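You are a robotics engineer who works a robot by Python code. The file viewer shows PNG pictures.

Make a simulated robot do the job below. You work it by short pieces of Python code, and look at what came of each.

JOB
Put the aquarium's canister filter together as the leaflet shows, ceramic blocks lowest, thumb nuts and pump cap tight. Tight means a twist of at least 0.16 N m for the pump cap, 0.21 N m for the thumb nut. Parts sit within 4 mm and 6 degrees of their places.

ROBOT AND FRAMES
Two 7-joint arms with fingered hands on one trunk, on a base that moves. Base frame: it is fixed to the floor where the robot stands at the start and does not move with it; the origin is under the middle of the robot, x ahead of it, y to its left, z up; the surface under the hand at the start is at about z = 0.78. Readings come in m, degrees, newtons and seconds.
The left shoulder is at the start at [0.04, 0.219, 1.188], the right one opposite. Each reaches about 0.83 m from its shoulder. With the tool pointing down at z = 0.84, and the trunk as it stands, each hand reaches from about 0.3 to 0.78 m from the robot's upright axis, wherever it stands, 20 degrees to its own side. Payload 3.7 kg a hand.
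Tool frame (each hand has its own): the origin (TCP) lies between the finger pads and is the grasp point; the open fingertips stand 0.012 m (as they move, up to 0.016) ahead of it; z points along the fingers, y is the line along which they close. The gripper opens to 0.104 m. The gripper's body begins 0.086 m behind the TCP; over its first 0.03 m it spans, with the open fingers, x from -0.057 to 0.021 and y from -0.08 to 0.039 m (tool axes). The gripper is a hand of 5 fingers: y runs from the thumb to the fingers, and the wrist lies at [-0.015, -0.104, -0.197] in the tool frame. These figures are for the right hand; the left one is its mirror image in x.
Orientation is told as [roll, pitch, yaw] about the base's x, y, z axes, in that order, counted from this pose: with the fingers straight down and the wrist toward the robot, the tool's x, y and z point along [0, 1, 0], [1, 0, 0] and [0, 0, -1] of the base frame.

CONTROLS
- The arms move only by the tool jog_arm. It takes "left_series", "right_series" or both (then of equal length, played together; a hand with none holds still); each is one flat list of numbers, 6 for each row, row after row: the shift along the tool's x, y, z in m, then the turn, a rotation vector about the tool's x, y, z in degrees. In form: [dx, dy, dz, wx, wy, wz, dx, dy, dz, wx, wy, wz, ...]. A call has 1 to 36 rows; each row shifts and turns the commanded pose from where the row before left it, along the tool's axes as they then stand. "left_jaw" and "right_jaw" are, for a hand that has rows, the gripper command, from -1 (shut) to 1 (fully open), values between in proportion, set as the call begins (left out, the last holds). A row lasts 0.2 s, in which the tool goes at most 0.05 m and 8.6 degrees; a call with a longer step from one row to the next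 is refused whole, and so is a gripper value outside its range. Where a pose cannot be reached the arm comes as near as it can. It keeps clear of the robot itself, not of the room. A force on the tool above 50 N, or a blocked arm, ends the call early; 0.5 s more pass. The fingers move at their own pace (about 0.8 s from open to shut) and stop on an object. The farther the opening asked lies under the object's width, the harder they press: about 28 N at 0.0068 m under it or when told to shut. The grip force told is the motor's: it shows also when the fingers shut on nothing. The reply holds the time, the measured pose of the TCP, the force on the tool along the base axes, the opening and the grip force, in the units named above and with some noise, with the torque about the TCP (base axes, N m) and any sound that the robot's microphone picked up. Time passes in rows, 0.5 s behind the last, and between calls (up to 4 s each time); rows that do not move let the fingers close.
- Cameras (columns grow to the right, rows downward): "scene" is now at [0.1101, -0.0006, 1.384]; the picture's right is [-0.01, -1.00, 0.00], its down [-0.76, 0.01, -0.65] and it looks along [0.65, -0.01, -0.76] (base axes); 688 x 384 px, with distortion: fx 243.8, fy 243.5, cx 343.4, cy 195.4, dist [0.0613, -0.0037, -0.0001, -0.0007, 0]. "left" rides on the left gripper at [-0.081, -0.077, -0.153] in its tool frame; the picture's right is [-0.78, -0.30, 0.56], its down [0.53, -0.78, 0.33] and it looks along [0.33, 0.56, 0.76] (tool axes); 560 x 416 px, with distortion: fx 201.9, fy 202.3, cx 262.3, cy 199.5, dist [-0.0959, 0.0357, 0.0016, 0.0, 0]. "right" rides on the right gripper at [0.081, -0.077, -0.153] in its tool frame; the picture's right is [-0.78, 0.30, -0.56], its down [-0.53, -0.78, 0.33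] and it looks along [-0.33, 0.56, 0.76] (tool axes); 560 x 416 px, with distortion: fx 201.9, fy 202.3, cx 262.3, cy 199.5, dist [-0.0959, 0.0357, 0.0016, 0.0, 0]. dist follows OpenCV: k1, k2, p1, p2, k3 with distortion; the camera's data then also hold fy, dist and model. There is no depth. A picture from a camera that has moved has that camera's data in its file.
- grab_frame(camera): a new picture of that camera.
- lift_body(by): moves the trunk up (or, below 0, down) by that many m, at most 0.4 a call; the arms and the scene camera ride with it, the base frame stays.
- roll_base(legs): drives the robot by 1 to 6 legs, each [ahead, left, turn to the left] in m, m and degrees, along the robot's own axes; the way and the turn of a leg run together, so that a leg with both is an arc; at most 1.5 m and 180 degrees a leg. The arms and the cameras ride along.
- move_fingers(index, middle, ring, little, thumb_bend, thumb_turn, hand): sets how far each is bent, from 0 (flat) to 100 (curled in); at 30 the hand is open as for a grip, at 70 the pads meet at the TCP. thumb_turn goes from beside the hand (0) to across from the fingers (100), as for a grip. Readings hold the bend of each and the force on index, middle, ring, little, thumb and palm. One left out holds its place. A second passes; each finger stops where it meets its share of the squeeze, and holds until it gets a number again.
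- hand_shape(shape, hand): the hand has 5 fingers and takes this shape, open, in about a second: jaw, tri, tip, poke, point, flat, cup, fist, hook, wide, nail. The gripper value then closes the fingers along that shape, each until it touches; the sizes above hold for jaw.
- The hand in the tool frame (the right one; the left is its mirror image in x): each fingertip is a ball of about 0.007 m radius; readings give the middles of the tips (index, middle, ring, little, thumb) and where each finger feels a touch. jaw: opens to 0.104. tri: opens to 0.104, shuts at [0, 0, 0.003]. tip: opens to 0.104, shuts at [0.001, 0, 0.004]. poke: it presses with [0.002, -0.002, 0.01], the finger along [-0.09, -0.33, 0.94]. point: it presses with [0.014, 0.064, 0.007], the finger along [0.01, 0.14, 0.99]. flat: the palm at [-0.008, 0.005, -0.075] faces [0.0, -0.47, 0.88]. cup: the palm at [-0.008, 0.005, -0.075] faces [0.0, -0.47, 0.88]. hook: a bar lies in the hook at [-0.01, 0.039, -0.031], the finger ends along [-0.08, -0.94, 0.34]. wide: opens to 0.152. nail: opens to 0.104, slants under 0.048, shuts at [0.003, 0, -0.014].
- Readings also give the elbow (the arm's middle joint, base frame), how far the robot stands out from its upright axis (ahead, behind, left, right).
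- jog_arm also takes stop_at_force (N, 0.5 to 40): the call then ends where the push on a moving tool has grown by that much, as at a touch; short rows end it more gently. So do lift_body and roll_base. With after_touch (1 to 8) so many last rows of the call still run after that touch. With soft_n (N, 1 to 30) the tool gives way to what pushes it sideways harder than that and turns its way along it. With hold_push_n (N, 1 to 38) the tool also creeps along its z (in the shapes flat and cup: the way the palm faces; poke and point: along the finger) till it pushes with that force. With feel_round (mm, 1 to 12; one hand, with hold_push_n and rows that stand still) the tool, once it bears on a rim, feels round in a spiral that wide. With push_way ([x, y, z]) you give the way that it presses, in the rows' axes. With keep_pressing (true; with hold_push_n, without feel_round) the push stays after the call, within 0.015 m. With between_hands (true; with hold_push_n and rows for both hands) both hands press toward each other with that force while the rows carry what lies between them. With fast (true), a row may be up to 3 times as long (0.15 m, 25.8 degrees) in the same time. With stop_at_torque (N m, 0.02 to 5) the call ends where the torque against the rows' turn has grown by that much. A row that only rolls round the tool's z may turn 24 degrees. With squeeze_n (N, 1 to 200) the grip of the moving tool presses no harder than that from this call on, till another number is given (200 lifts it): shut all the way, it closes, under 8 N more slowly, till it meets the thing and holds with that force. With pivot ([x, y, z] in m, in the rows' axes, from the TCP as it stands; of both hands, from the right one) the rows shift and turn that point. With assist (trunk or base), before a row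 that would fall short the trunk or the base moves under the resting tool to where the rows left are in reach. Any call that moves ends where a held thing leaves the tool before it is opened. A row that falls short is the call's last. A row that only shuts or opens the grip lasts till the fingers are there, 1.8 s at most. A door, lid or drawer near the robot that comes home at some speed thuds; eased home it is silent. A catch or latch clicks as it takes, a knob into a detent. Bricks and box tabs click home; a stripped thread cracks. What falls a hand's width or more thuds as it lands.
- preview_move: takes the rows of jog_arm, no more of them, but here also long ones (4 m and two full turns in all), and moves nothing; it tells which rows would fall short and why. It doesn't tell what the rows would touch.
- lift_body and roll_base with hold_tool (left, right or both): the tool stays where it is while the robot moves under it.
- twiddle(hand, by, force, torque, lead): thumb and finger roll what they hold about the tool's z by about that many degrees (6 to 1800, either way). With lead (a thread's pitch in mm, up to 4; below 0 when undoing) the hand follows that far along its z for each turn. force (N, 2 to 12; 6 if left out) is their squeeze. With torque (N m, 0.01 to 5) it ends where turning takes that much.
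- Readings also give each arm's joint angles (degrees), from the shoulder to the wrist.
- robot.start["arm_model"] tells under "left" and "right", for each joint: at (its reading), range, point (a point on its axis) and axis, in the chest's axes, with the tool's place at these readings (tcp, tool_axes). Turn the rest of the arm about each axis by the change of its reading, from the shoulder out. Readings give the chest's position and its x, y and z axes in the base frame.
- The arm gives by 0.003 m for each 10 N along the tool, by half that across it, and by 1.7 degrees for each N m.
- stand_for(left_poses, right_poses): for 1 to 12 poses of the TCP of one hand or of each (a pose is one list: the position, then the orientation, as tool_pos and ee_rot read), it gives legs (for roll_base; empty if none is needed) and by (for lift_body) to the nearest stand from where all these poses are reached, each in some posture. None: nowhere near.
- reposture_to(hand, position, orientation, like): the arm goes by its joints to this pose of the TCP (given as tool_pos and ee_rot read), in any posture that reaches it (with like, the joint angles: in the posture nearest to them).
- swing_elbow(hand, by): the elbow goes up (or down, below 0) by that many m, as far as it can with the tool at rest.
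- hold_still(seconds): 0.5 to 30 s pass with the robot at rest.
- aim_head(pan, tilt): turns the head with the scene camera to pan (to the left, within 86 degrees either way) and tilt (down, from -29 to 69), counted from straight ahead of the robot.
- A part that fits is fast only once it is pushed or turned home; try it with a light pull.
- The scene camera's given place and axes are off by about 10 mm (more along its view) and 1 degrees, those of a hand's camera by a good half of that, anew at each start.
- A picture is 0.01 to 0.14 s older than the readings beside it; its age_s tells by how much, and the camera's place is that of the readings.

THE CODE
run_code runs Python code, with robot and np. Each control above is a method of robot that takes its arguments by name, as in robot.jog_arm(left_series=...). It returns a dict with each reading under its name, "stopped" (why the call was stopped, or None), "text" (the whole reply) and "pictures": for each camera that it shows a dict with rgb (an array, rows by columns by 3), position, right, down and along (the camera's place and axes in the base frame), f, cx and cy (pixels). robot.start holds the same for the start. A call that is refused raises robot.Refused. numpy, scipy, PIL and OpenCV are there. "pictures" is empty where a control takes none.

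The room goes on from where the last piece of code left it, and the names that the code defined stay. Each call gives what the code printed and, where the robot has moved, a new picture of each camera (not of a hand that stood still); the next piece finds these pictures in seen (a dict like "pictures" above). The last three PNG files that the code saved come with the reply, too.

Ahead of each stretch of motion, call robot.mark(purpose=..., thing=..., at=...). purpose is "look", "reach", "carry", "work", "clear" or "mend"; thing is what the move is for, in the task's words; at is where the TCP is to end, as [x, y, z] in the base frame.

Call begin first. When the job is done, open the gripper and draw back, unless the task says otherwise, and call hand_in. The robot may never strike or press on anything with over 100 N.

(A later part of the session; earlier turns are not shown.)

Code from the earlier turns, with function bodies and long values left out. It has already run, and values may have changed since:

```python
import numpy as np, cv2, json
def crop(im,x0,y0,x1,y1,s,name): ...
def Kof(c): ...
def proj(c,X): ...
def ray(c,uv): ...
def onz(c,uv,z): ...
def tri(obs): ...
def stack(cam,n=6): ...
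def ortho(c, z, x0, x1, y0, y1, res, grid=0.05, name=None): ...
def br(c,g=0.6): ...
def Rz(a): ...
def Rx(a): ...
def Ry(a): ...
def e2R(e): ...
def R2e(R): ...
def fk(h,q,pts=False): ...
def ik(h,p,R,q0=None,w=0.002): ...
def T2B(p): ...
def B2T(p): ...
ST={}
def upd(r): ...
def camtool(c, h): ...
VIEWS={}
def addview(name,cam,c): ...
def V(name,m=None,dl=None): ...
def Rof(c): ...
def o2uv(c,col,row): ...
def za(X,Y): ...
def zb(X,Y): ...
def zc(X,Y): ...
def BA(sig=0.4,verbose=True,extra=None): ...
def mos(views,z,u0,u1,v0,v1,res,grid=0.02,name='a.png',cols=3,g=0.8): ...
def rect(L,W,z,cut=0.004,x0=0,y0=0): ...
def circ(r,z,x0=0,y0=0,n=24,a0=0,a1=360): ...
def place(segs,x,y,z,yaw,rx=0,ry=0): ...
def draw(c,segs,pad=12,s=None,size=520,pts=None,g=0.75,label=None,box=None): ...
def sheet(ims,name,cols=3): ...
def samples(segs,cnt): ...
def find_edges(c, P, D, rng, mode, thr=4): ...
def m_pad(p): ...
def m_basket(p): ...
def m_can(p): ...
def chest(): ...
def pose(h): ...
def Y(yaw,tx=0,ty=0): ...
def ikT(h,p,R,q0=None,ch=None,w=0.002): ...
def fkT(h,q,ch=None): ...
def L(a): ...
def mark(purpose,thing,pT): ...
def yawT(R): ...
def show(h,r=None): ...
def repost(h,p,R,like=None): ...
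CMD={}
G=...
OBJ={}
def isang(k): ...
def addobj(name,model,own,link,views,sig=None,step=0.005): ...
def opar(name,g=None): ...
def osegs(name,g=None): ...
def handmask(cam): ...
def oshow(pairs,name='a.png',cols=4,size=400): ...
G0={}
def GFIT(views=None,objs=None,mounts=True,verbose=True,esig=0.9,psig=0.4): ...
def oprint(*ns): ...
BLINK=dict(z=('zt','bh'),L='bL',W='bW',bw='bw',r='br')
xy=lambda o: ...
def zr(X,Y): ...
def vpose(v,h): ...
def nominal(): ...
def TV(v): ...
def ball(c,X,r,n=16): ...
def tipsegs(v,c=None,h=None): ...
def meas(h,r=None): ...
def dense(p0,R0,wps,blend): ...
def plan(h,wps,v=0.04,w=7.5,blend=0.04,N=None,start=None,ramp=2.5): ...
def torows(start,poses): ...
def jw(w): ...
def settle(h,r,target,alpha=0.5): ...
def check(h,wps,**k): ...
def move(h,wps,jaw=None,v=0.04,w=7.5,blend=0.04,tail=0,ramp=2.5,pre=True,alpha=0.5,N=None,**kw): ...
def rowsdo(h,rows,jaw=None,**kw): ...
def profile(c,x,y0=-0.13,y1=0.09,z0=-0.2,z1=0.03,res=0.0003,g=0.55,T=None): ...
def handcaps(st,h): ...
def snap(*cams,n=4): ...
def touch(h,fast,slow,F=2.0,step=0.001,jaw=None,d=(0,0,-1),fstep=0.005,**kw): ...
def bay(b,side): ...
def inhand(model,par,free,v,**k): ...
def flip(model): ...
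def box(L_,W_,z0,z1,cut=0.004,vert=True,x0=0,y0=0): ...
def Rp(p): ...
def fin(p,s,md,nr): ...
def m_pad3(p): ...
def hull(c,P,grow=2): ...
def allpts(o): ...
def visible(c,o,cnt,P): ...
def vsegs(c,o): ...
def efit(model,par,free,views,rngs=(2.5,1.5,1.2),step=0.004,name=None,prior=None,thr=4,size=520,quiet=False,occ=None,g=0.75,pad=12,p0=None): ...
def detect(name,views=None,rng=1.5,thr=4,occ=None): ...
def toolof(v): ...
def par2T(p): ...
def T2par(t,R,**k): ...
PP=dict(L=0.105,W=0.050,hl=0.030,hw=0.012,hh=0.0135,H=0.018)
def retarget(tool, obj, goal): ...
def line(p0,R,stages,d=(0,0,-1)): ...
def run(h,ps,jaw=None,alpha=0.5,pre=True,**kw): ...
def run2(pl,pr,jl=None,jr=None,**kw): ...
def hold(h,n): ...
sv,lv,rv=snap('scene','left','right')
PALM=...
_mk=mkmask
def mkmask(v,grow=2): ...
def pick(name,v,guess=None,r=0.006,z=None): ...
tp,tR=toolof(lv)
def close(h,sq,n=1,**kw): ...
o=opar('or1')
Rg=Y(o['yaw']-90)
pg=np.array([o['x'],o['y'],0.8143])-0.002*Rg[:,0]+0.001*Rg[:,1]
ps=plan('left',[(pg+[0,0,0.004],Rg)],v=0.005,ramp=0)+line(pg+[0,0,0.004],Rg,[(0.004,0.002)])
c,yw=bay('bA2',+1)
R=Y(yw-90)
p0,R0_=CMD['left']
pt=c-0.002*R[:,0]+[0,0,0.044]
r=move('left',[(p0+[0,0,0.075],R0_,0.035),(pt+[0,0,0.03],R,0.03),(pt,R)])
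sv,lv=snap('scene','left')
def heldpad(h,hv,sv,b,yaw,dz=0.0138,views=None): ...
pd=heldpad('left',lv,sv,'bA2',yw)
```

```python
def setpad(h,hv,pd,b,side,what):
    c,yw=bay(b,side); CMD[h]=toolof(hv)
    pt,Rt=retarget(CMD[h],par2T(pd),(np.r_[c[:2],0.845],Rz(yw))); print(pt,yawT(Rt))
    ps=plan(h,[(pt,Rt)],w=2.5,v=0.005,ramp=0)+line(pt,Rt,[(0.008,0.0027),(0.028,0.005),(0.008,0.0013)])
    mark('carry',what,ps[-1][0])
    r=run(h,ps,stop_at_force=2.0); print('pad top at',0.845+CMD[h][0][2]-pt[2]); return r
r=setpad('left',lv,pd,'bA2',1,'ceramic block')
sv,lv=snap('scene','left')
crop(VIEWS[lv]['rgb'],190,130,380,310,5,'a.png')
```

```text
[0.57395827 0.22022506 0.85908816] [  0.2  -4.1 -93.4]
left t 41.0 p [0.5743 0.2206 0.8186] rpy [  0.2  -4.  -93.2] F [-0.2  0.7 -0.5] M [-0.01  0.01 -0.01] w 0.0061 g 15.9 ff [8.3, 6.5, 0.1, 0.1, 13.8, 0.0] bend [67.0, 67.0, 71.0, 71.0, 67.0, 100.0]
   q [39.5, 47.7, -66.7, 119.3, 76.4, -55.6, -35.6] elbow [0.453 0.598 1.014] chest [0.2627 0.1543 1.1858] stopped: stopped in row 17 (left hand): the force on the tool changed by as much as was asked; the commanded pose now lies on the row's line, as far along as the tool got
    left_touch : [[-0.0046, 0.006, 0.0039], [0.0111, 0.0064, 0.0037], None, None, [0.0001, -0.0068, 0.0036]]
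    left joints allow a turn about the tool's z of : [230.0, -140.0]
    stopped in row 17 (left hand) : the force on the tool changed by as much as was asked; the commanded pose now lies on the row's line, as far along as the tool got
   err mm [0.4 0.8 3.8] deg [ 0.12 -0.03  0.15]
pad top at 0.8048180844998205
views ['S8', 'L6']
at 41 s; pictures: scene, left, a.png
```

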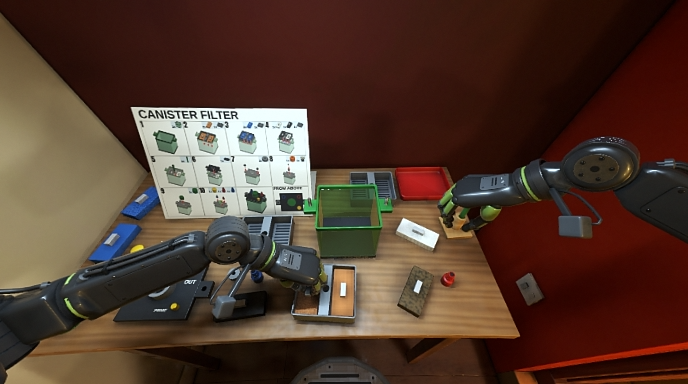

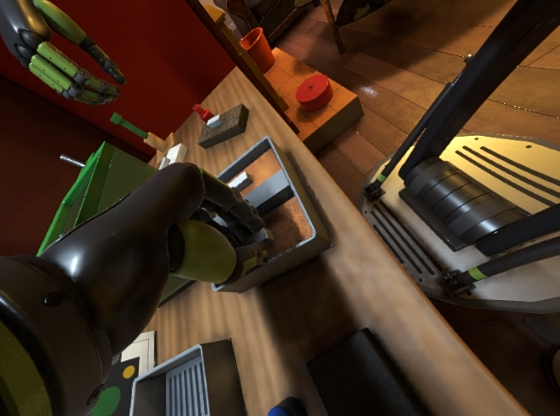

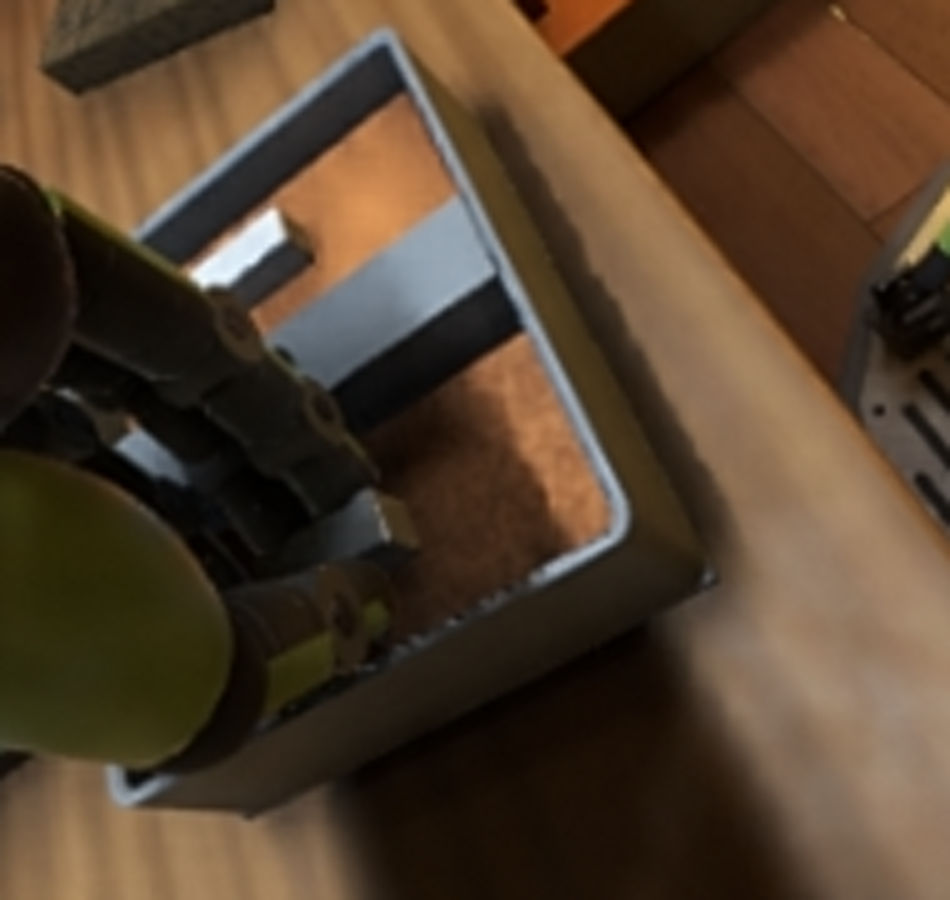

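```python
def m_can3(p):
    s=rect(p['L'],p['W'],0,cut=0.008); md=[2]*4; nr=[None]*4
    for sy in(1,-1):
        a=p['ll']/2; y0=sy*(p['W']/2+0.006); y1=sy*p['ly']; z=p['lz']
        s+=[np.array([[a,y0,z],[a,y1-sy*.003,z]]),np.array([[-a,y0,z],[-a,y1-sy*.003,z]]),np.array([[-a+.003,y1,z],[a-.003,y1,z]])]; md+=[0]*3; nr+=[None]*3
    return fin(p,s,md,nr)
cn=dict(x=.7272,y=.1305,z=.9305,yaw=1.0,L=.1245,W=.1425,ll=0.035,ly=0.103,lz=0)
cn=efit(m_can3,cn,['x','y','z','yaw','L','W','ll','ly','lz'],['S6','L1','R1','R7','S0','R0'],rngs=(2,1.5,1.0),name='a.png')
def ringseg(v,h,s,r):
    sx=1 if h=='right' else -1; ax=np.array([0,0.604,0.797]); c0=np.array([-0.015*sx,-0.072,-0.153])+s*ax
    t=np.linspace(0,2*np.pi,37); P=c0+r*(np.outer(np.cos(t),[1,0,0])+np.outer(np.sin(t),[0,0.797,-0.604]))
    if VIEWS[v]['cam']!=h: p,R=vpose(v,h); P=P@R.T+p
    return [P[i:i+2] for i in range(36)]
ims=[draw(V(v),ringseg(v,h,0.008,0.03)+ringseg(v,h,0.022,0.03),label=v,g=0.5,pad=25) for v,h in(('S4','right'),('S7','left'),('S6','right'),('S6','left'),('S2','right'),('S1','left'))]
sheet(ims,'b.png')
sheet([profile(V('L6'),0.008,T=vpose('L6','right'),z0=-0.14),profile(TV('L6'),-0.008,z0=-0.14)],'c.png')
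```

```text
{'x': (0.7274, 0.1), 'y': (0.1304, 0.07), 'z': (0.9324, 0.11), 'yaw': (0.94, 0.07), 'L': (0.1236, 0.17), 'W': (0.1435, 0.15), 'll': (0.0356, 0.32), 'ly': (0.1019, 0.17), 'lz': (-0.0003, 0.21)} med 0.22 n 770
at 41 s; pictures: a.png, b.png, c.png
```

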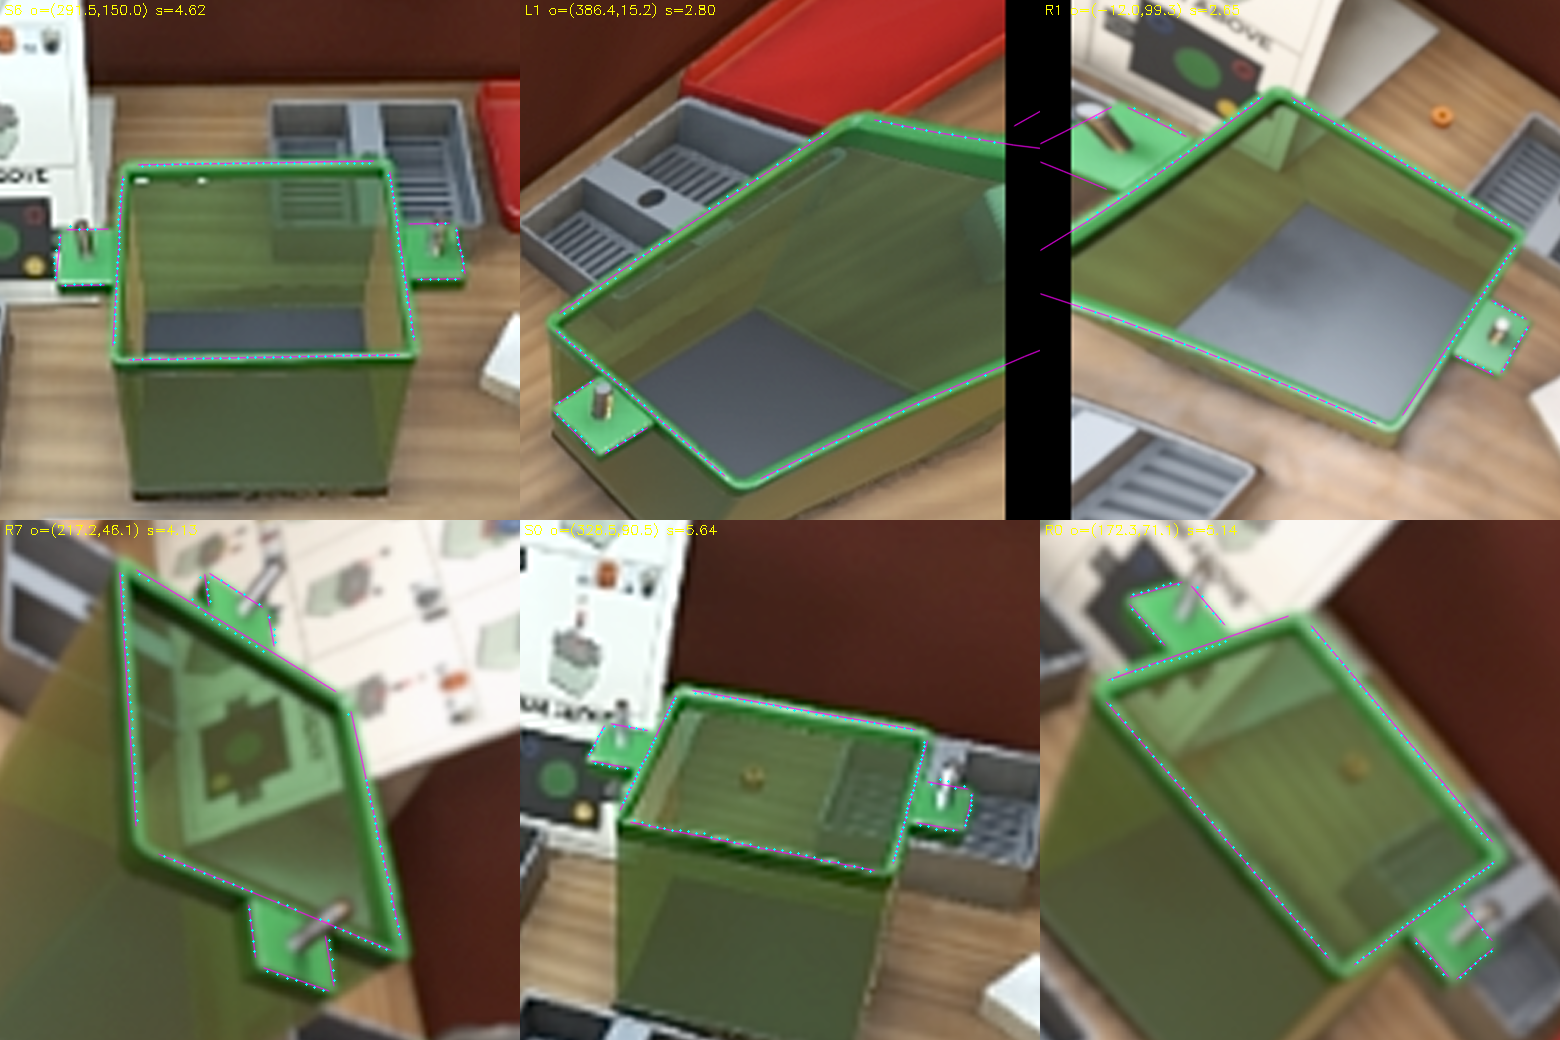

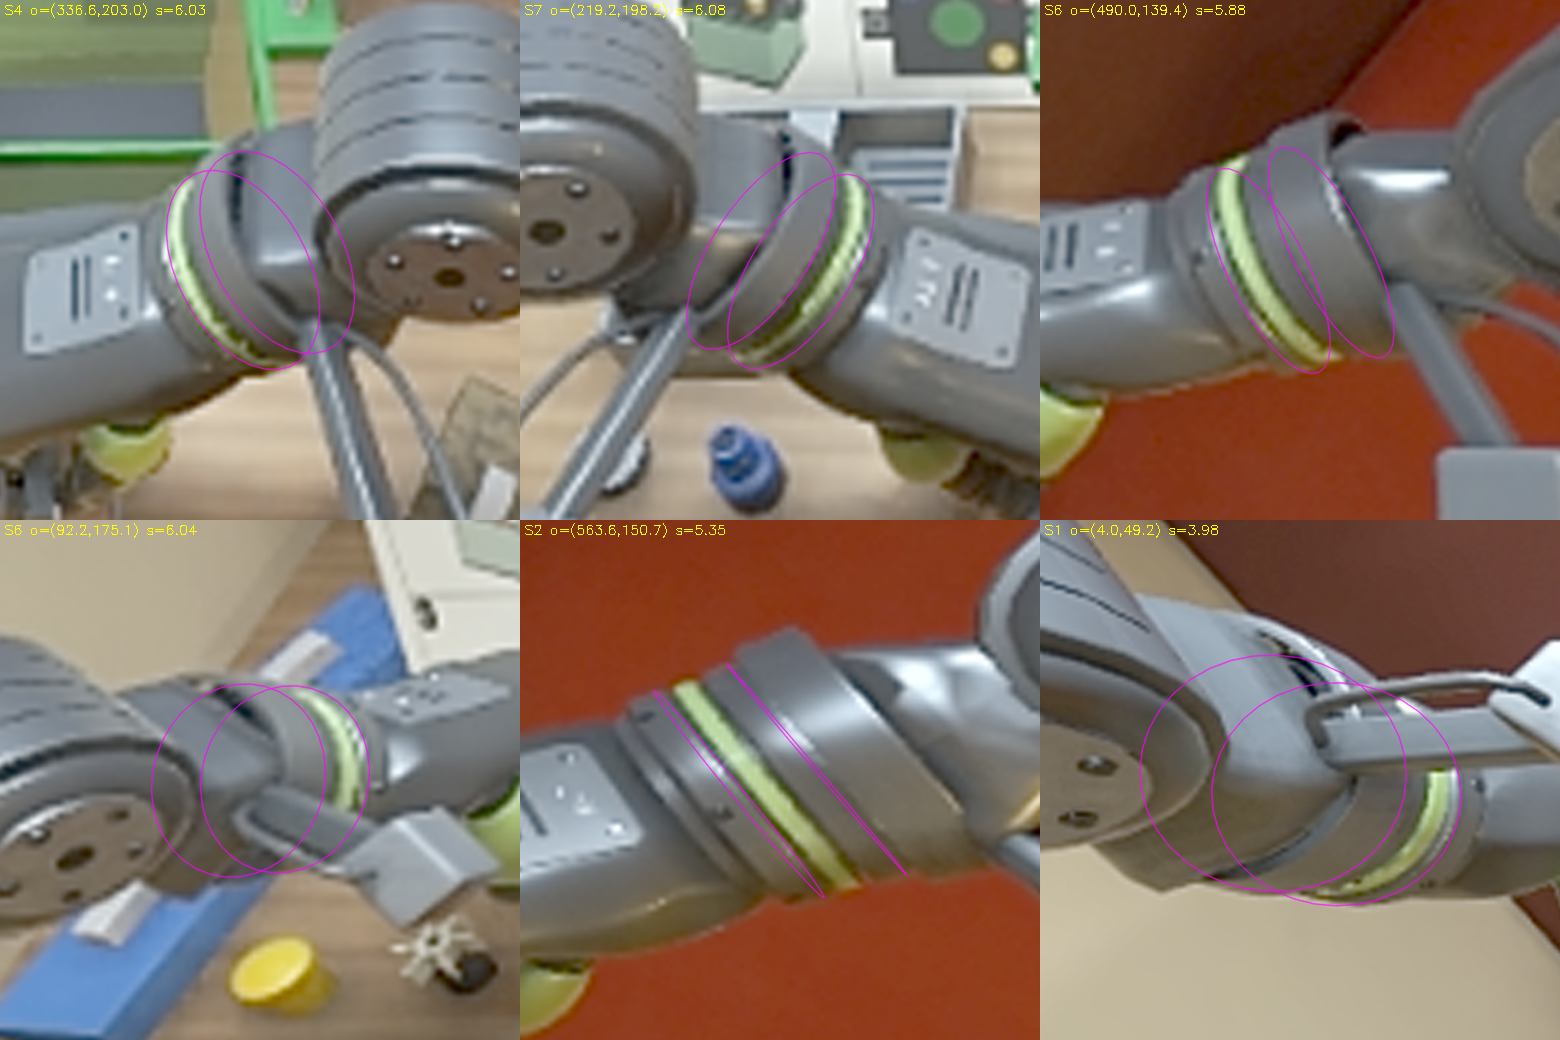

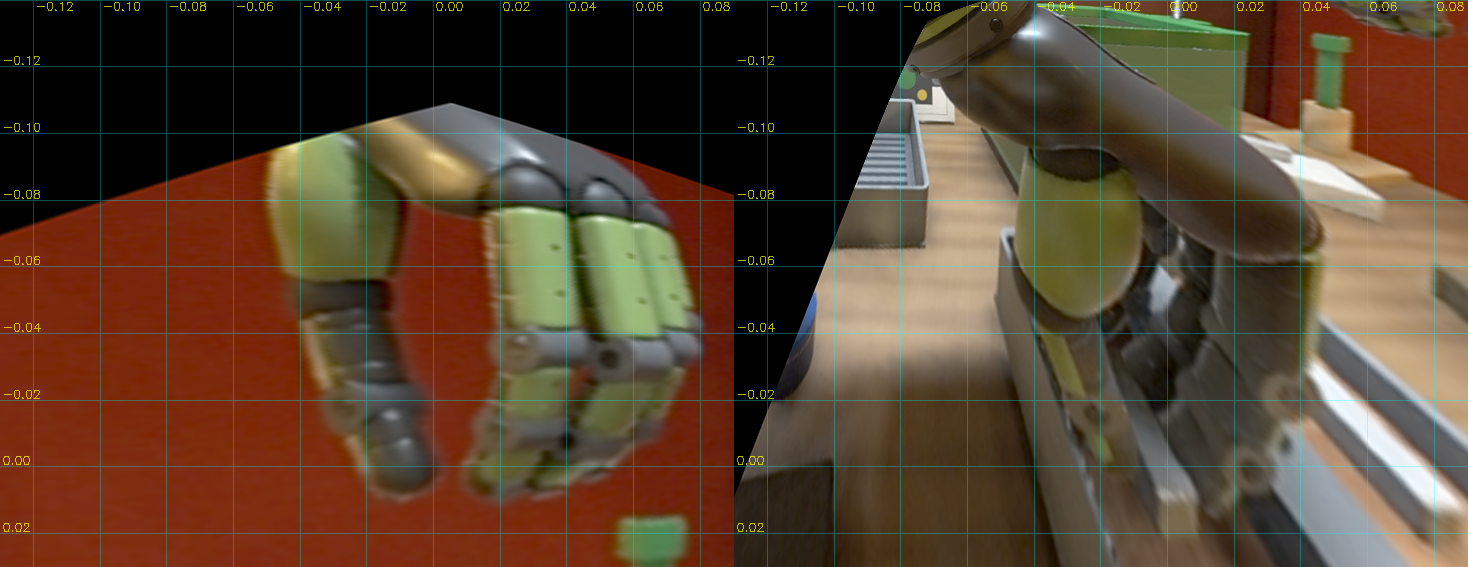

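```python
def m_floor(p):
    s=rect(p['L'],p['W'],0,cut=0.006); s=[s[0],s[1],s[2]]
    s[0]=np.array([[0.0,p['W']/2,0],s[0][1]]); s[2]=np.array([s[2][0],[0.03,-p['W']/2,0]])
    return fin(p,s,[0]*3,[None]*3)
fl=efit(m_floor,dict(x=cn['x'],y=cn['y'],z=0.787,yaw=cn['yaw'],L=.12,W=.14),['z','L','W'],['S6','L1','R1'],rngs=(2.5,1.5,1.0),prior=dict(L=2,W=2),thr=2,pad=25)
ims=efit.ims
def cyl(c,x,y,z0,z1,r,n=16):
    d=np.array([x,y])-c['position'][:2]; t=np.array([-d[1],d[0]])/np.linalg.norm(d)
    return circ(r,z1,x,y,n)+circ(r,z0,x,y,n)+[np.array([[x+s*r*t[0],y+s*r*t[1],z0],[x+s*r*t[0],y+s*r*t[1],z1]]) for s in(1,-1)]
sheet(ims,'a.png')
ims=[]
for sy,vs in((1,['L1','R1','S6','R7']),(-1,['R1','S6','R7','R3'])):
    q=np.array([cn['x'],cn['y'],0])+Rz(cn['yaw'])@[0,sy*0.088,0]
    ims+=[draw(V(v),cyl(V(v),q[0],q[1],cn['z'],cn['z']+0.03,0.004),label=v,size=400,pad=6) for v in vs]
sheet(ims,'b.png',cols=4)
```

```text
{'z': (0.792, 0.63), 'L': (0.1223, 0.61), 'W': (0.1414, 0.42)} med 0.33 n 140
at 41 s; pictures: a.png, b.png
```

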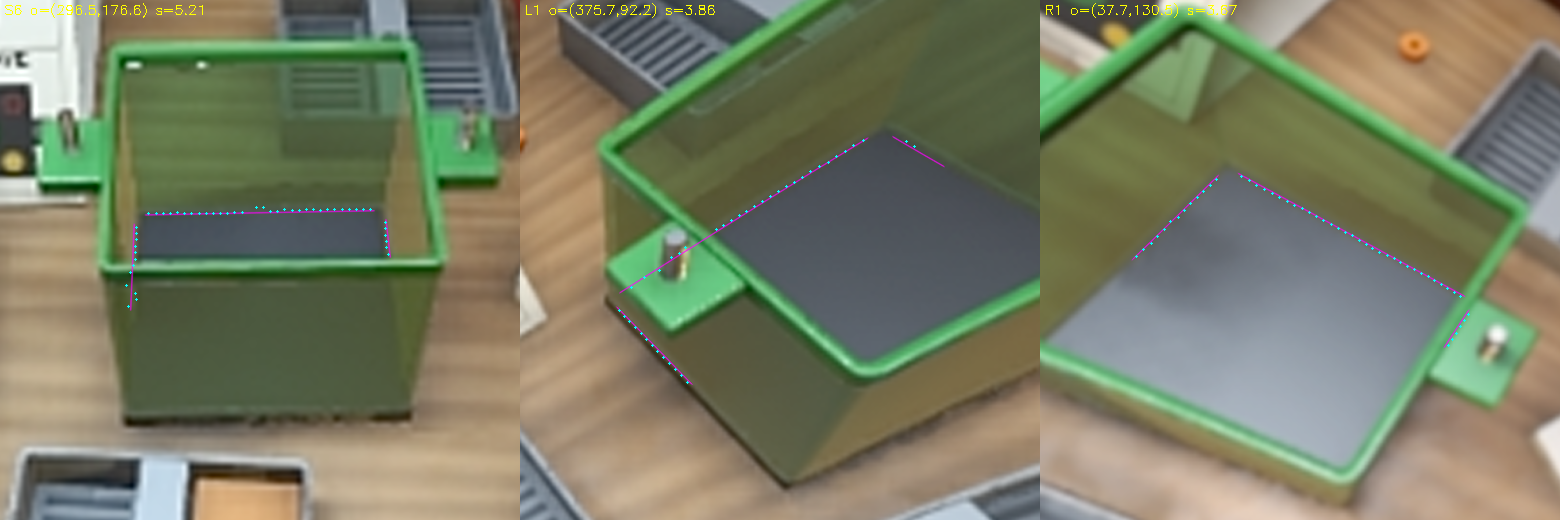

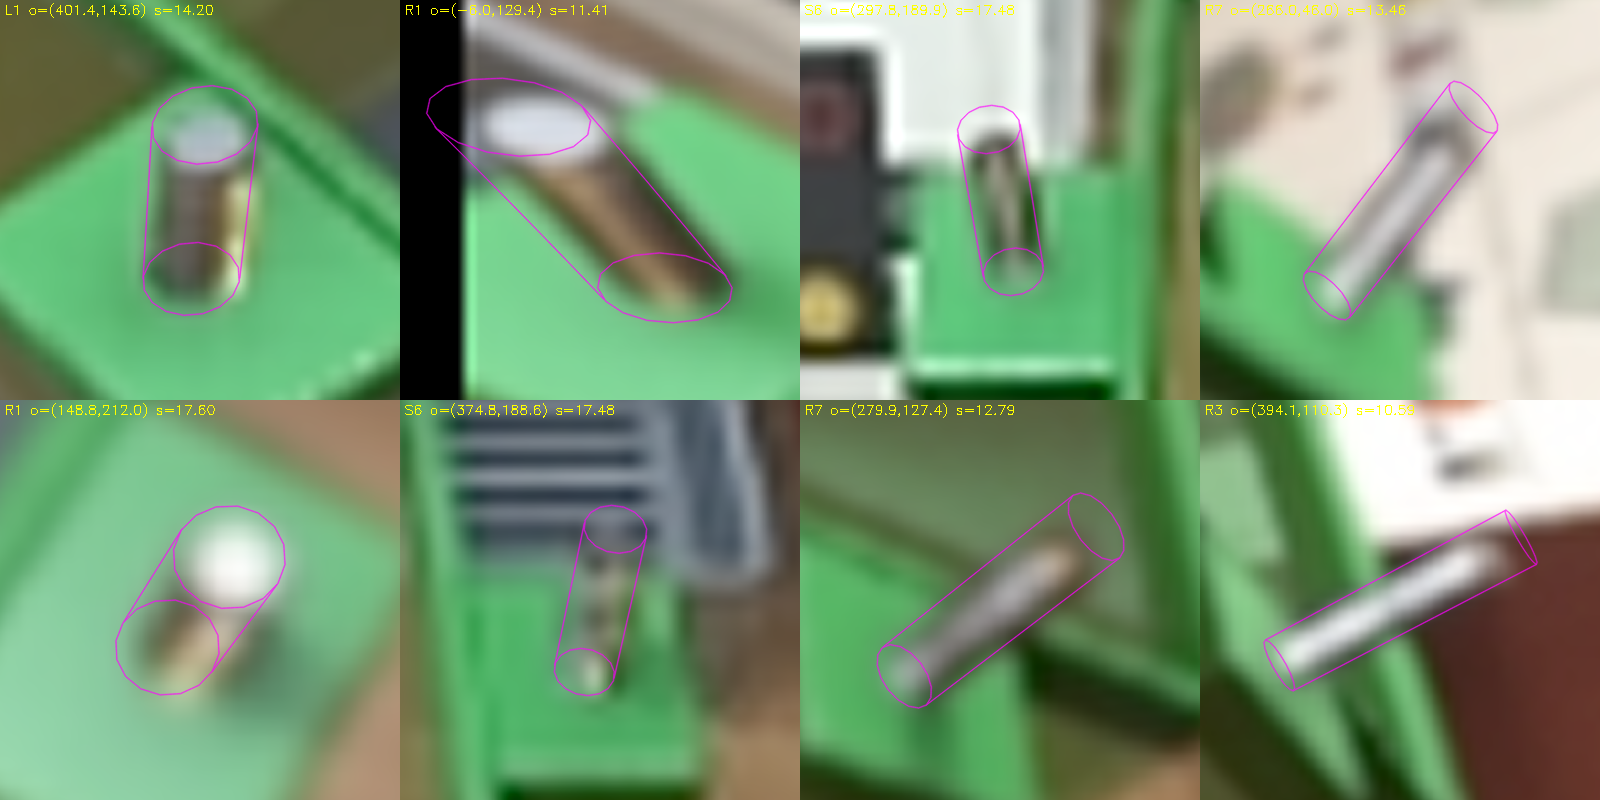

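```python
def ringpts(h):
    sx=1 if h=='right' else -1; ax=np.array([0,0.604,0.797]); out=[]
    for s,r_ in[(0.030,0.029),(0.024,0.030),(0.016,0.030),(0.008,0.035),(0.002,0.035),(-0.004,0.035),(-0.008,0.035)]:
        t=np.linspace(0,2*np.pi,90); out.append(np.array([-0.015*sx,-0.072,-0.153])+s*ax+r_*(np.outer(np.cos(t),[1,0,0])+np.outer(np.sin(t),[0,0.797,-0.604])))
    return np.concatenate(out)
palm=np.array([[0.058,0.035,-0.05],[0.058,0.0,-0.08],[0.055,-0.03,-0.10],[-0.024,0.04,-0.06],[-0.022,-0.05,-0.09],[0,-0.062,-0.10],[0.01,0.046,-0.03],[0.04,0.046,-0.04]])
for psi in(0,10,15,20):
  for tilt in(-2,0,3):
    R=Y(-90-psi)@Rx(0); R=Rx(tilt)@R   # +tilt: wrist toward -v (finger side)
    for du in(-0.006,-0.009):
        p=np.array([du,0.001,0.831]); Q=ringpts('left')@R.T+p
        near=np.hypot(Q[:,0],Q[:,1]-0.088)<0.0055; gap=(Q[near,2].min()-0.9595) if near.any() else 0.05
        out=(np.abs(Q[:,0])>0.060)|(np.abs(Q[:,1])>0.070); P=palm@R.T+p
        print(psi,tilt,du,'stud gap %.1f rim gap %.1f'%(gap*1000,(Q[out,2].min()-0.9324)*1000),'palm u',np.round([P[:,0].min(),P[:,0].max()],3),'v',np.round([P[:,1].min(),P[:,1].max()],3))
for p,yw in(((0.569,0.18,0.82),-108),((0.569,0.18,1.0),-106),((0.72,0.13,1.0),-104),((0.72,0.13,0.83),-104)):
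    q,ep,er=ikT('left',p,Y(yw)); print(p,np.round(q),round(ep,1),round(er,1),np.round(fkT('left',q)[2][3],2))
```

```text
0 -2 -0.006 stud gap -15.3 rim gap 7.4 palm u [-0.03   0.052] v [-0.044  0.066]
0 -2 -0.009 stud gap -15.6 rim gap 7.4 palm u [-0.033  0.049] v [-0.044  0.066]
0 0 -0.006 stud gap -6.2 rim gap 10.2 palm u [-0.03   0.052] v [-0.045  0.063]
0 0 -0.009 stud gap -6.3 rim gap 10.2 palm u [-0.033  0.049] v [-0.045  0.063]
0 3 -0.006 stud gap 1.9 rim gap 14.1 palm u [-0.03   0.052] v [-0.047  0.058]
0 3 -0.009 stud gap 1.8 rim gap 14.1 palm u [-0.033  0.049] v [-0.047  0.058]
10 -2 -0.006 stud gap -5.1 rim gap 7.6 palm u [-0.037  0.053] v [-0.05   0.066]
10 -2 -0.009 stud gap -6.7 rim gap 7.6 palm u [-0.04  0.05] v [-0.05   0.066]
10 0 -0.006 stud gap 0.9 rim gap 10.2 palm u [-0.037  0.053] v [-0.051  0.062]
10 0 -0.009 stud gap 0.1 rim gap 10.2 palm u [-0.04  0.05] v [-0.051  0.062]
10 3 -0.006 stud gap 10.4 rim gap 18.3 palm u [-0.037  0.053] v [-0.053  0.057]
10 3 -0.009 stud gap 4.6 rim gap 18.3 palm u [-0.04  0.05] v [-0.053  0.057]
15 -2 -0.006 stud gap 1.9 rim gap 7.7 palm u [-0.04   0.055] v [-0.052  0.064]
15 -2 -0.009 stud gap 0.8 rim gap 7.7 palm u [-0.043  0.052] v [-0.052  0.064]
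15 0 -0.006 stud gap 5.0 rim gap 10.2 palm u [-0.04   0.055] v [-0.054  0.061]
15 0 -0.009 stud gap 2.8 rim gap 10.2 palm u [-0.043  0.052] v [-0.054  0.061]
15 3 -0.006 stud gap 23.6 rim gap 18.3 palm u [-0.04   0.055] v [-0.056  0.056]
15 3 -0.009 stud gap 18.1 rim gap 18.3 palm u [-0.043  0.052] v [-0.056  0.056]
20 -2 -0.006 stud gap 7.3 rim gap 7.8 palm u [-0.042  0.056] v [-0.054  0.063]
20 -2 -0.009 stud gap 4.5 rim gap 7.8 palm u [-0.045  0.053] v [-0.054  0.063]
20 0 -0.006 stud gap 25.7 rim gap 10.8 palm u [-0.042  0.056] v [-0.056  0.059]
20 0 -0.009 stud gap 13.5 rim gap 10.8 palm u [-0.045  0.053] v [-0.056  0.059]
20 3 -0.006 stud gap 50.0 rim gap 24.5 palm u [-0.042  0.056] v [-0.058  0.054]
20 3 -0.009 stud gap 50.0 rim gap 24.5 palm u [-0.045  0.053] v [-0.058  0.054]
(0.569, 0.18, 0.82) [ 49.  37. -75. 113.  80. -63. -42.] 0.0 0.0 [0.51 0.55 1.02]
(0.569, 0.18, 1.0) [ 66.  35. -61. 123.  96. -78. -23.] 0.0 0.0 [0.55 0.54 1.09]
(0.72, 0.13, 1.0) [ 70.  17. -58.  84.  93. -86. -43.] 0.0 0.0 [0.6  0.45 1.09]
(0.72, 0.13, 0.83) [ 57.  17. -67.  75.  87. -71. -57.] 0.0 0.0 [0.56 0.45 1.02]
at 41 s; pictures: none, as the robot has not moved
```

```python
CAN=dict(cn)
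def fingers(h,**k):
    r=upd(robot.move_fingers(hand=h,**k)); show(h,r); print('   tips',ST[h+'_fingertips']); return r
def bargrip(b,z,psi=15,tilt=2,du=-0.006):
    o=opar(b) if isinstance(b,str) else b; Rb=Rz(o['yaw'])
    return np.array([o['x'],o['y'],z])+Rb@[du,0,0],Rb@Rx(tilt)@Y(-90-psi)
pg,Rg=bargrip('bA2',0.8195)
p0,R0_=CMD['left']
ps=hold('left',3)+line(p0,R0_,[(0.004,0.004),(0.010,0.010)],d=(0,0,1))
ps+=plan('left',[(p0+[0,0,0.03],R0_,0.012),(pg+[0,0,0.025],Rg)],start=ps[-1],w=4,v=0.015)
mark('reach','basket with the ceramic blocks',pg)
r=run('left',ps,jaw=0.017,squeeze_n=24)
r=fingers('left',index=57.7,middle=61.2,ring=65,little=70,thumb_bend=58.5)
sv,lv=snap('scene','left')
addobj('bA3',m_basket,xy(opar('bA2')),BLINK,[])
for rg in(2.5,1.2): detect('bA3',[lv,sv],rng=rg); GFIT(verbose=False)
oprint('bA2','bA3'); oshow([('bA3',lv),('bA3',sv)],size=700)
tp,tR=toolof(lv); o=opar('bA3')
print('tips in basket frame',np.round(((np.array(ST['left_fingertips'])@tR.T+tp)-[o['x'],o['y'],o['z']])@Rz(o['yaw']),4))
```

```text
left t 44.6 p [0.5694 0.1819 0.8446] rpy [  -0.9    2.  -108.4] F [ 0.2 -0.5 -0.4] M [ 0.01  0.01 -0.04] w 0.0156 g 0.0 ff [0.0, 0.0, 0.1, 0.0, 0.1, 0.1] bend [63.0, 63.0, 63.0, 64.0, 64.0, 100.0]
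   q [49.5, 35.4, -70.4, 115.7, 79.7, -70.2, -38.0] elbow [0.51  0.542 1.019] chest [0.2629 0.154  1.1858] stopped: None
    left joints allow a turn about the tool's z of : [170.0, -110.0]
   err mm [ 0.4 -0.1  0.7] deg [ 0.17  0.3  -0.16]
left t 45.4 p [0.5694 0.1819 0.8446] rpy [  -0.9    2.  -108.4] F [ 0.1 -0.5 -0.7] M [ 0.01  0.03 -0.01] w 0.0326 g 0.1 ff [0.0, 0.0, 0.1, 0.1, 0.0, 0.0] bend [57.0, 60.0, 65.0, 70.0, 59.0, 100.0]
   q [49.5, 35.4, -70.4, 115.8, 79.7, -70.1, -37.9] elbow [0.51  0.542 1.019] chest [0.2629 0.1539 1.1858] stopped: None
    left_mean force : [-0.26, -0.03, -0.22]
    right_mean force : [-0.09, -0.03, 0.22]
   tips [[-0.0065, 0.0243, 0.0038], [0.0102, 0.0187, 0.0043], [0.0271, 0.0142, -0.0003], [0.0425, 0.0091, -0.0122], [0.0017, -0.0241, 0.0029]]
views ['S9', 'L7']
bA2 {'x': (0.5754, 0.6), 'y': (0.1815, 0.6), 'yaw': (-3.22, 0.3)}
bA3 {'x': (0.5758, 0.8), 'y': (0.1812, 0.9), 'yaw': (-3.54, 0.4)}
tips in basket frame [[-0.0184 -0.0217  0.0207]
 [-0.0009 -0.0205  0.0202]
 [ 0.0166 -0.0207  0.0247]
 [ 0.0329 -0.0201  0.0365]
 [ 0.0018  0.0229  0.0231]]
at 45 s; pictures: scene, left, a.png
```

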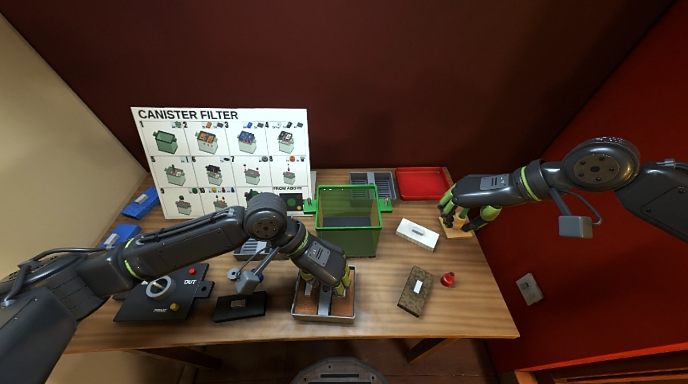

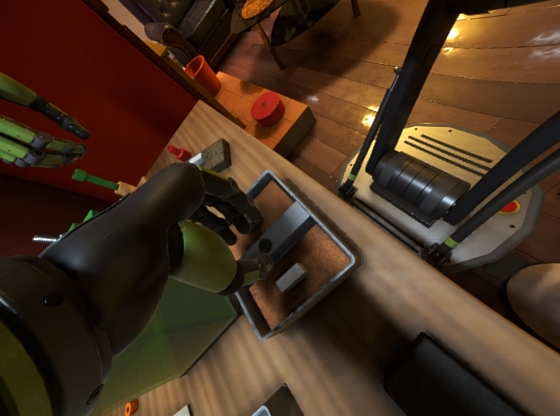

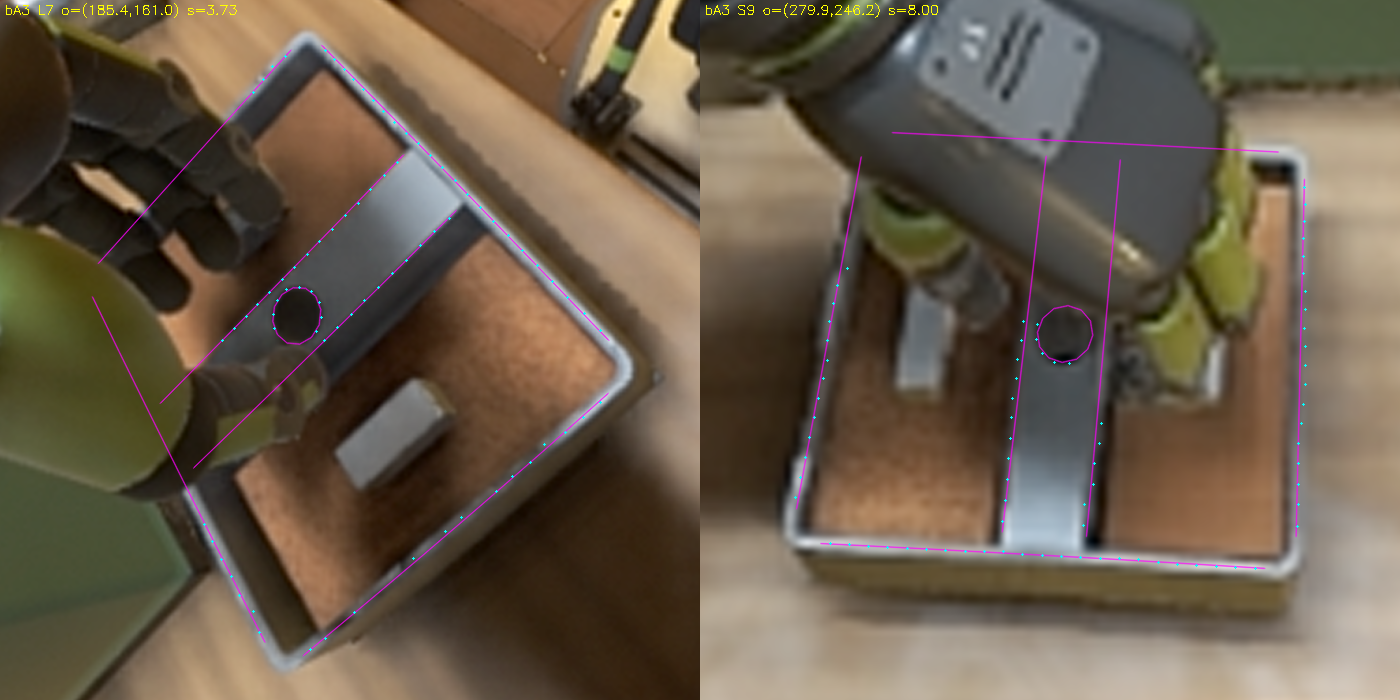

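```python
CMD['left']=(tp,tR)
p1=tp+[0,-0.0005,-0.016]
ps=plan('left',[(p1,tR)],v=0.005,ramp=0)+line(p1,tR,[(0.0115,0.0017)])
r=run('left',ps,stop_at_force=2.5)
o=opar('bA3'); tp,tR=CMD['left']
print('tips in basket frame',np.round(((np.array(ST['left_fingertips'])@tR.T+tp)-[o['x'],o['y'],o['z']])@Rz(o['yaw']),4))
```

```text
left t 48.0 p [0.5685 0.1802 0.8217] rpy [  -0.7    2.  -108.2] F [0.6 0.3 1.9] M [-0.08  0.02  0.04] w 0.0327 g 1.4 ff [0.0, 2.3, 0.0, 0.0, 0.1, 0.0] bend [57.0, 60.0, 65.0, 70.0, 59.0, 100.0]
   q [47.2, 35.1, -71.6, 113.6, 77.8, -68.0, -40.1] elbow [0.506 0.54  1.01 ] chest [0.263  0.1541 1.1858] stopped: stopped in row 11 (left hand): the force on the tool changed by as much as was asked; the commanded pose now lies on the row's line, as far along as the tool got
    left_touch : [None, [0.0131, 0.0327, 0.0037], None, None, None]
    left joints allow a turn about the tool's z of : [170.0, -140.0]
    stopped in row 11 (left hand) : the force on the tool changed by as much as was asked; the commanded pose now lies on the row's line, as far along as the tool got
   err mm [-0.5 -0.6  3. ] deg [ 0.   -0.07  0.1 ]
tips in basket frame [[-0.0189 -0.0229 -0.0038]
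 [-0.001  -0.0231 -0.0043]
 [ 0.0162 -0.0218  0.0002]
 [ 0.0324 -0.0212  0.012 ]
 [ 0.0013  0.0218 -0.0014]]
at 48 s; pictures: scene, left
```

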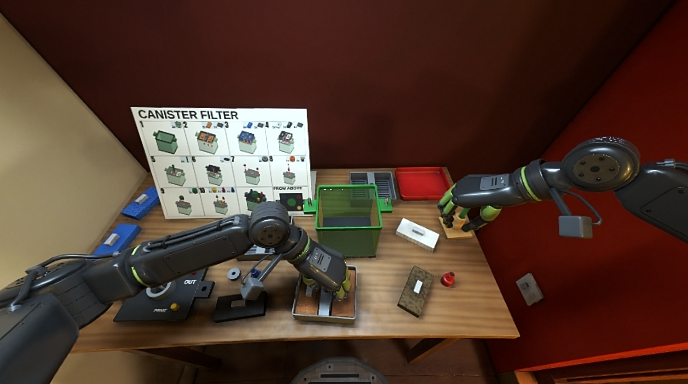

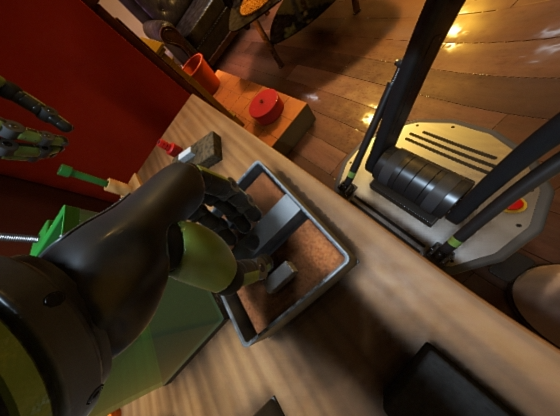

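```python
tp,tR=CMD['left']; R2_=Rx(-2)@tR
ps=[(tp+[0,0.0015,0.0002],Rx(-1)@tR),(tp+[0,0.0025,0],R2_),(tp+[0,0.0025,-0.001],R2_),(tp+[0,0.0025,-0.002],R2_)]
r=run('left',ps,stop_at_force=3)
tp,tR=CMD['left']
tb=((np.array(ST['left_fingertips'])@tR.T+tp)-[o['x'],o['y'],o['z']])@Rz(o['yaw']); print(np.round(tb,4))
if tb[4,2]<-0.0028:
    r=fingers('left',index=80,middle=80,ring=80,thumb_bend=80)
```

```text
left t 49.3 p [0.5686 0.1819 0.8202] rpy [   0.    -0.3 -108.3] F [-0.6 -1.   0. ] M [-0.02 -0.01 -0.01] w 0.0326 g 0.6 ff [0.1, 0.1, 0.2, 0.0, 0.3, 0.0] bend [57.0, 61.0, 65.0, 70.0, 59.0, 100.0]
   q [45.9, 36.6, -70.8, 113.7, 79.0, -66.0, -42.8] elbow [0.497 0.548 1.005] chest [0.2629 0.1538 1.1858] stopped: None
    left_touch : [None, None, None, None, [-0.0016, -0.0312, 0.0058]]
    left joints allow a turn about the tool's z of : [180.0, -150.0]
   err mm [-0.4 -0.9  1. ] deg [-0.34 -0.02 -0.04]
[[-0.0192 -0.021  -0.0046]
 [-0.0013 -0.0202 -0.0045]
 [ 0.0159 -0.0198 -0.0005]
 [ 0.0321 -0.0187  0.0114]
 [ 0.001   0.0237 -0.0037]]
left t 50.4 p [0.5685 0.1824 0.8198] rpy [  -0.1    0.1 -108.3] F [0.3 0.7 0.1] M [ 0.1   0.01 -0.07] w 0.0205 g 23.1 ff [9.3, 5.3, 7.8, 0.0, 22.6, 0.1] bend [61.0, 70.0, 73.0, 70.0, 66.0, 98.0]
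   q [46.0, 36.5, -70.9, 113.7, 78.9, -66.2, -42.7] elbow [0.5   0.548 1.005] chest [0.263  0.1539 1.1858] stopped: None
    left_mean force : [0.31, -0.49, -0.01]
    left_touch : [[-0.009, 0.0144, 0.0036], [0.0093, 0.006, 0.0015], [0.0216, -0.0014, 0.0018], None, [-0.0037, -0.0118, 0.0033]]
    right_mean force : [0.12, -0.11, 0.23]
   tips [[-0.007, 0.0186, 0.0036], [0.0111, 0.0105, 0.0005], [0.0259, 0.0014, -0.0051], [0.0425, 0.0091, -0.0122], [-0.0068, -0.0157, 0.0047]]
at 50 s; pictures: scene, left
```

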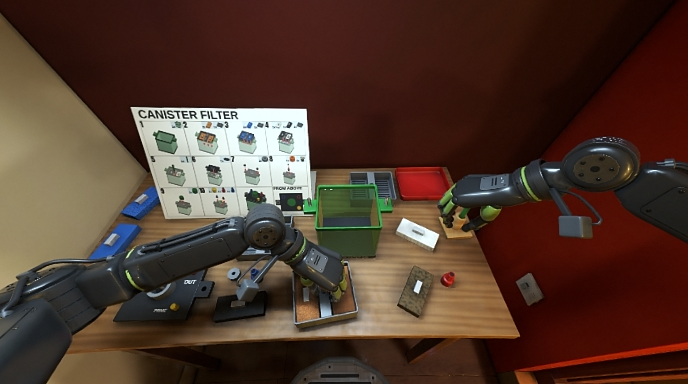

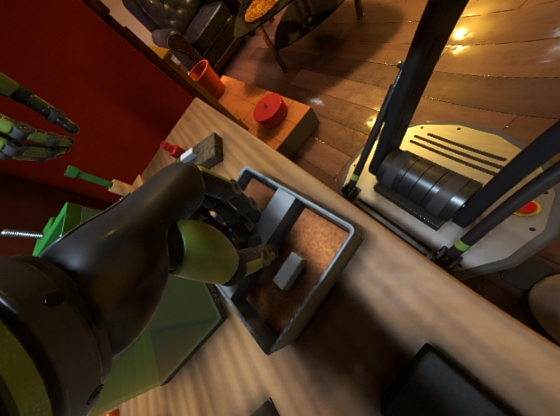

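```python
sv,lv=snap('scene','left')
def m_bask3(p):
    L_,W_=p['L'],p['W']; b=p['bw']/2
    s=rect(L_,W_,0,cut=0.008); md=[2]*4
    s+=[np.array([[-L_/2+.005,b,0],[L_/2-.005,b,0]]),np.array([[L_/2-.005,-b,0],[-L_/2+.005,-b,0]])]; md+=[0,0]
    c=circ(p['r'],0,n=12); s+=c; md+=[0]*len(c); nr=[None]*len(s)
    s2,n2=box(L_+0.0025,W_+0.0025,-p['H'],0,cut=0.008,vert=False); s+=s2[4:]; nr+=n2[4:]; md+=[0]*4
    return fin(p,s,md,nr)
BB=dict(L=G['bL'],W=G['bW'],bw=G['bw'],r=G['br'],H=0.040)
bd=dict(BB,x=0.570,y=0.184,z=0.8206,yaw=8,rx=0,ry=0)
bd=efit(m_bask3,bd,['x','y','z','yaw','rx','ry'],[lv,sv],rngs=(5,4,3,2,1.2),size=700,name='a.png',g=0.55)
tp,tR=toolof(lv); t,R=par2T(bd)
print('tips',np.round(((np.array(ST['left_fingertips'])@tR.T+tp)-t)@R,4))
print('touch',[None if k is None else np.round((tR@k+tp-t)@R,4) for k in ST['left_touch']])
print('palm',np.round((palm@tR.T+tp-t)@R,3))
```

```text
views ['S10', 'L8']
{'x': (0.5724, 0.1), 'y': (0.1861, 0.09), 'z': (0.8214, 0.24), 'yaw': (9.73, 0.12), 'rx': (-0.21, 0.2), 'ry': (-2.03, 0.29)} med 0.18 n 217
tips [[-0.0184 -0.0154 -0.0044]
 [ 0.0015 -0.0167 -0.002 ]
 [ 0.019  -0.0157  0.003 ]
 [ 0.0303 -0.0303  0.0096]
 [-0.0022  0.0148 -0.0059]]
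touch [array([-0.0182, -0.0107, -0.0043]), array([ 0.002 , -0.0119, -0.003 ]), array([ 0.0163, -0.0111, -0.0038]), None, array([-0.0012,  0.0099, -0.0046])]
palm [[ 0.033 -0.061  0.047]
 [ 0.051 -0.03   0.077]
 [ 0.063 -0.002  0.096]
 [-0.041 -0.027  0.06 ]
 [ 0.004  0.052  0.089]
 [ 0.029  0.052  0.098]
 [-0.015 -0.048  0.029]
 [ 0.012 -0.062  0.038]]
at 50 s; pictures: a.png
```

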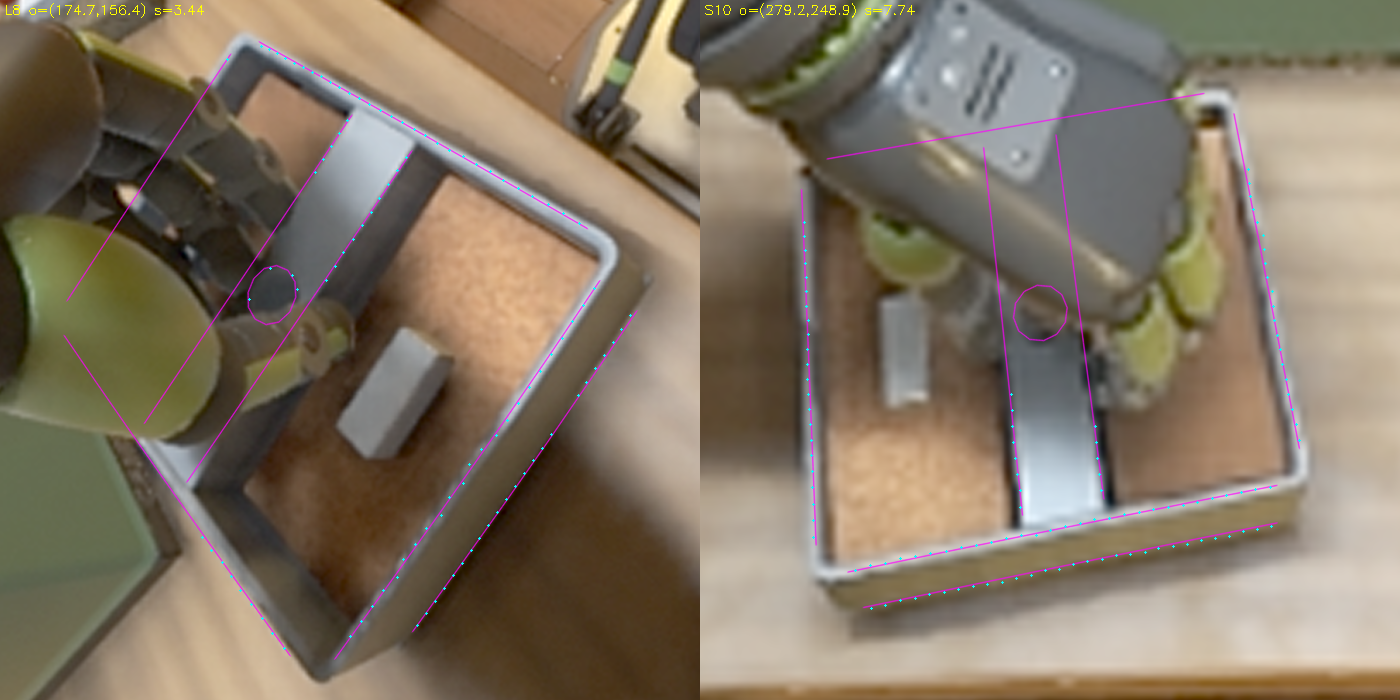

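```python
def prof2(v,h,x):
    sx=-1 if h=='right' else 1
    im=profile(V(v),sx*x,y0=-0.09,y1=0.06,z0=-0.17,z1=-0.03,res=0.0004,T=vpose(v,h)); cv2.putText(im,'%s %s x=%.3f'%(v,h,x),(40,im.shape[0]-6),0,.5,(255,0,255),2); return im
vs=[('S2','right'),('S4','right'),('S7','left'),('S10','left')]
sheet([prof2(v,h,x) for x in(0.056,0.050,0.044) for v,h in vs],'a.png',cols=4)
sheet([prof2(v,h,x) for x in(0.056,0.050,0.044) for v,h in [('S1','left'),('S1','right'),('S6','left'),('S6','right')]],'b.png',cols=4)
```

```text
at 50 s; pictures: a.png, b.png
```

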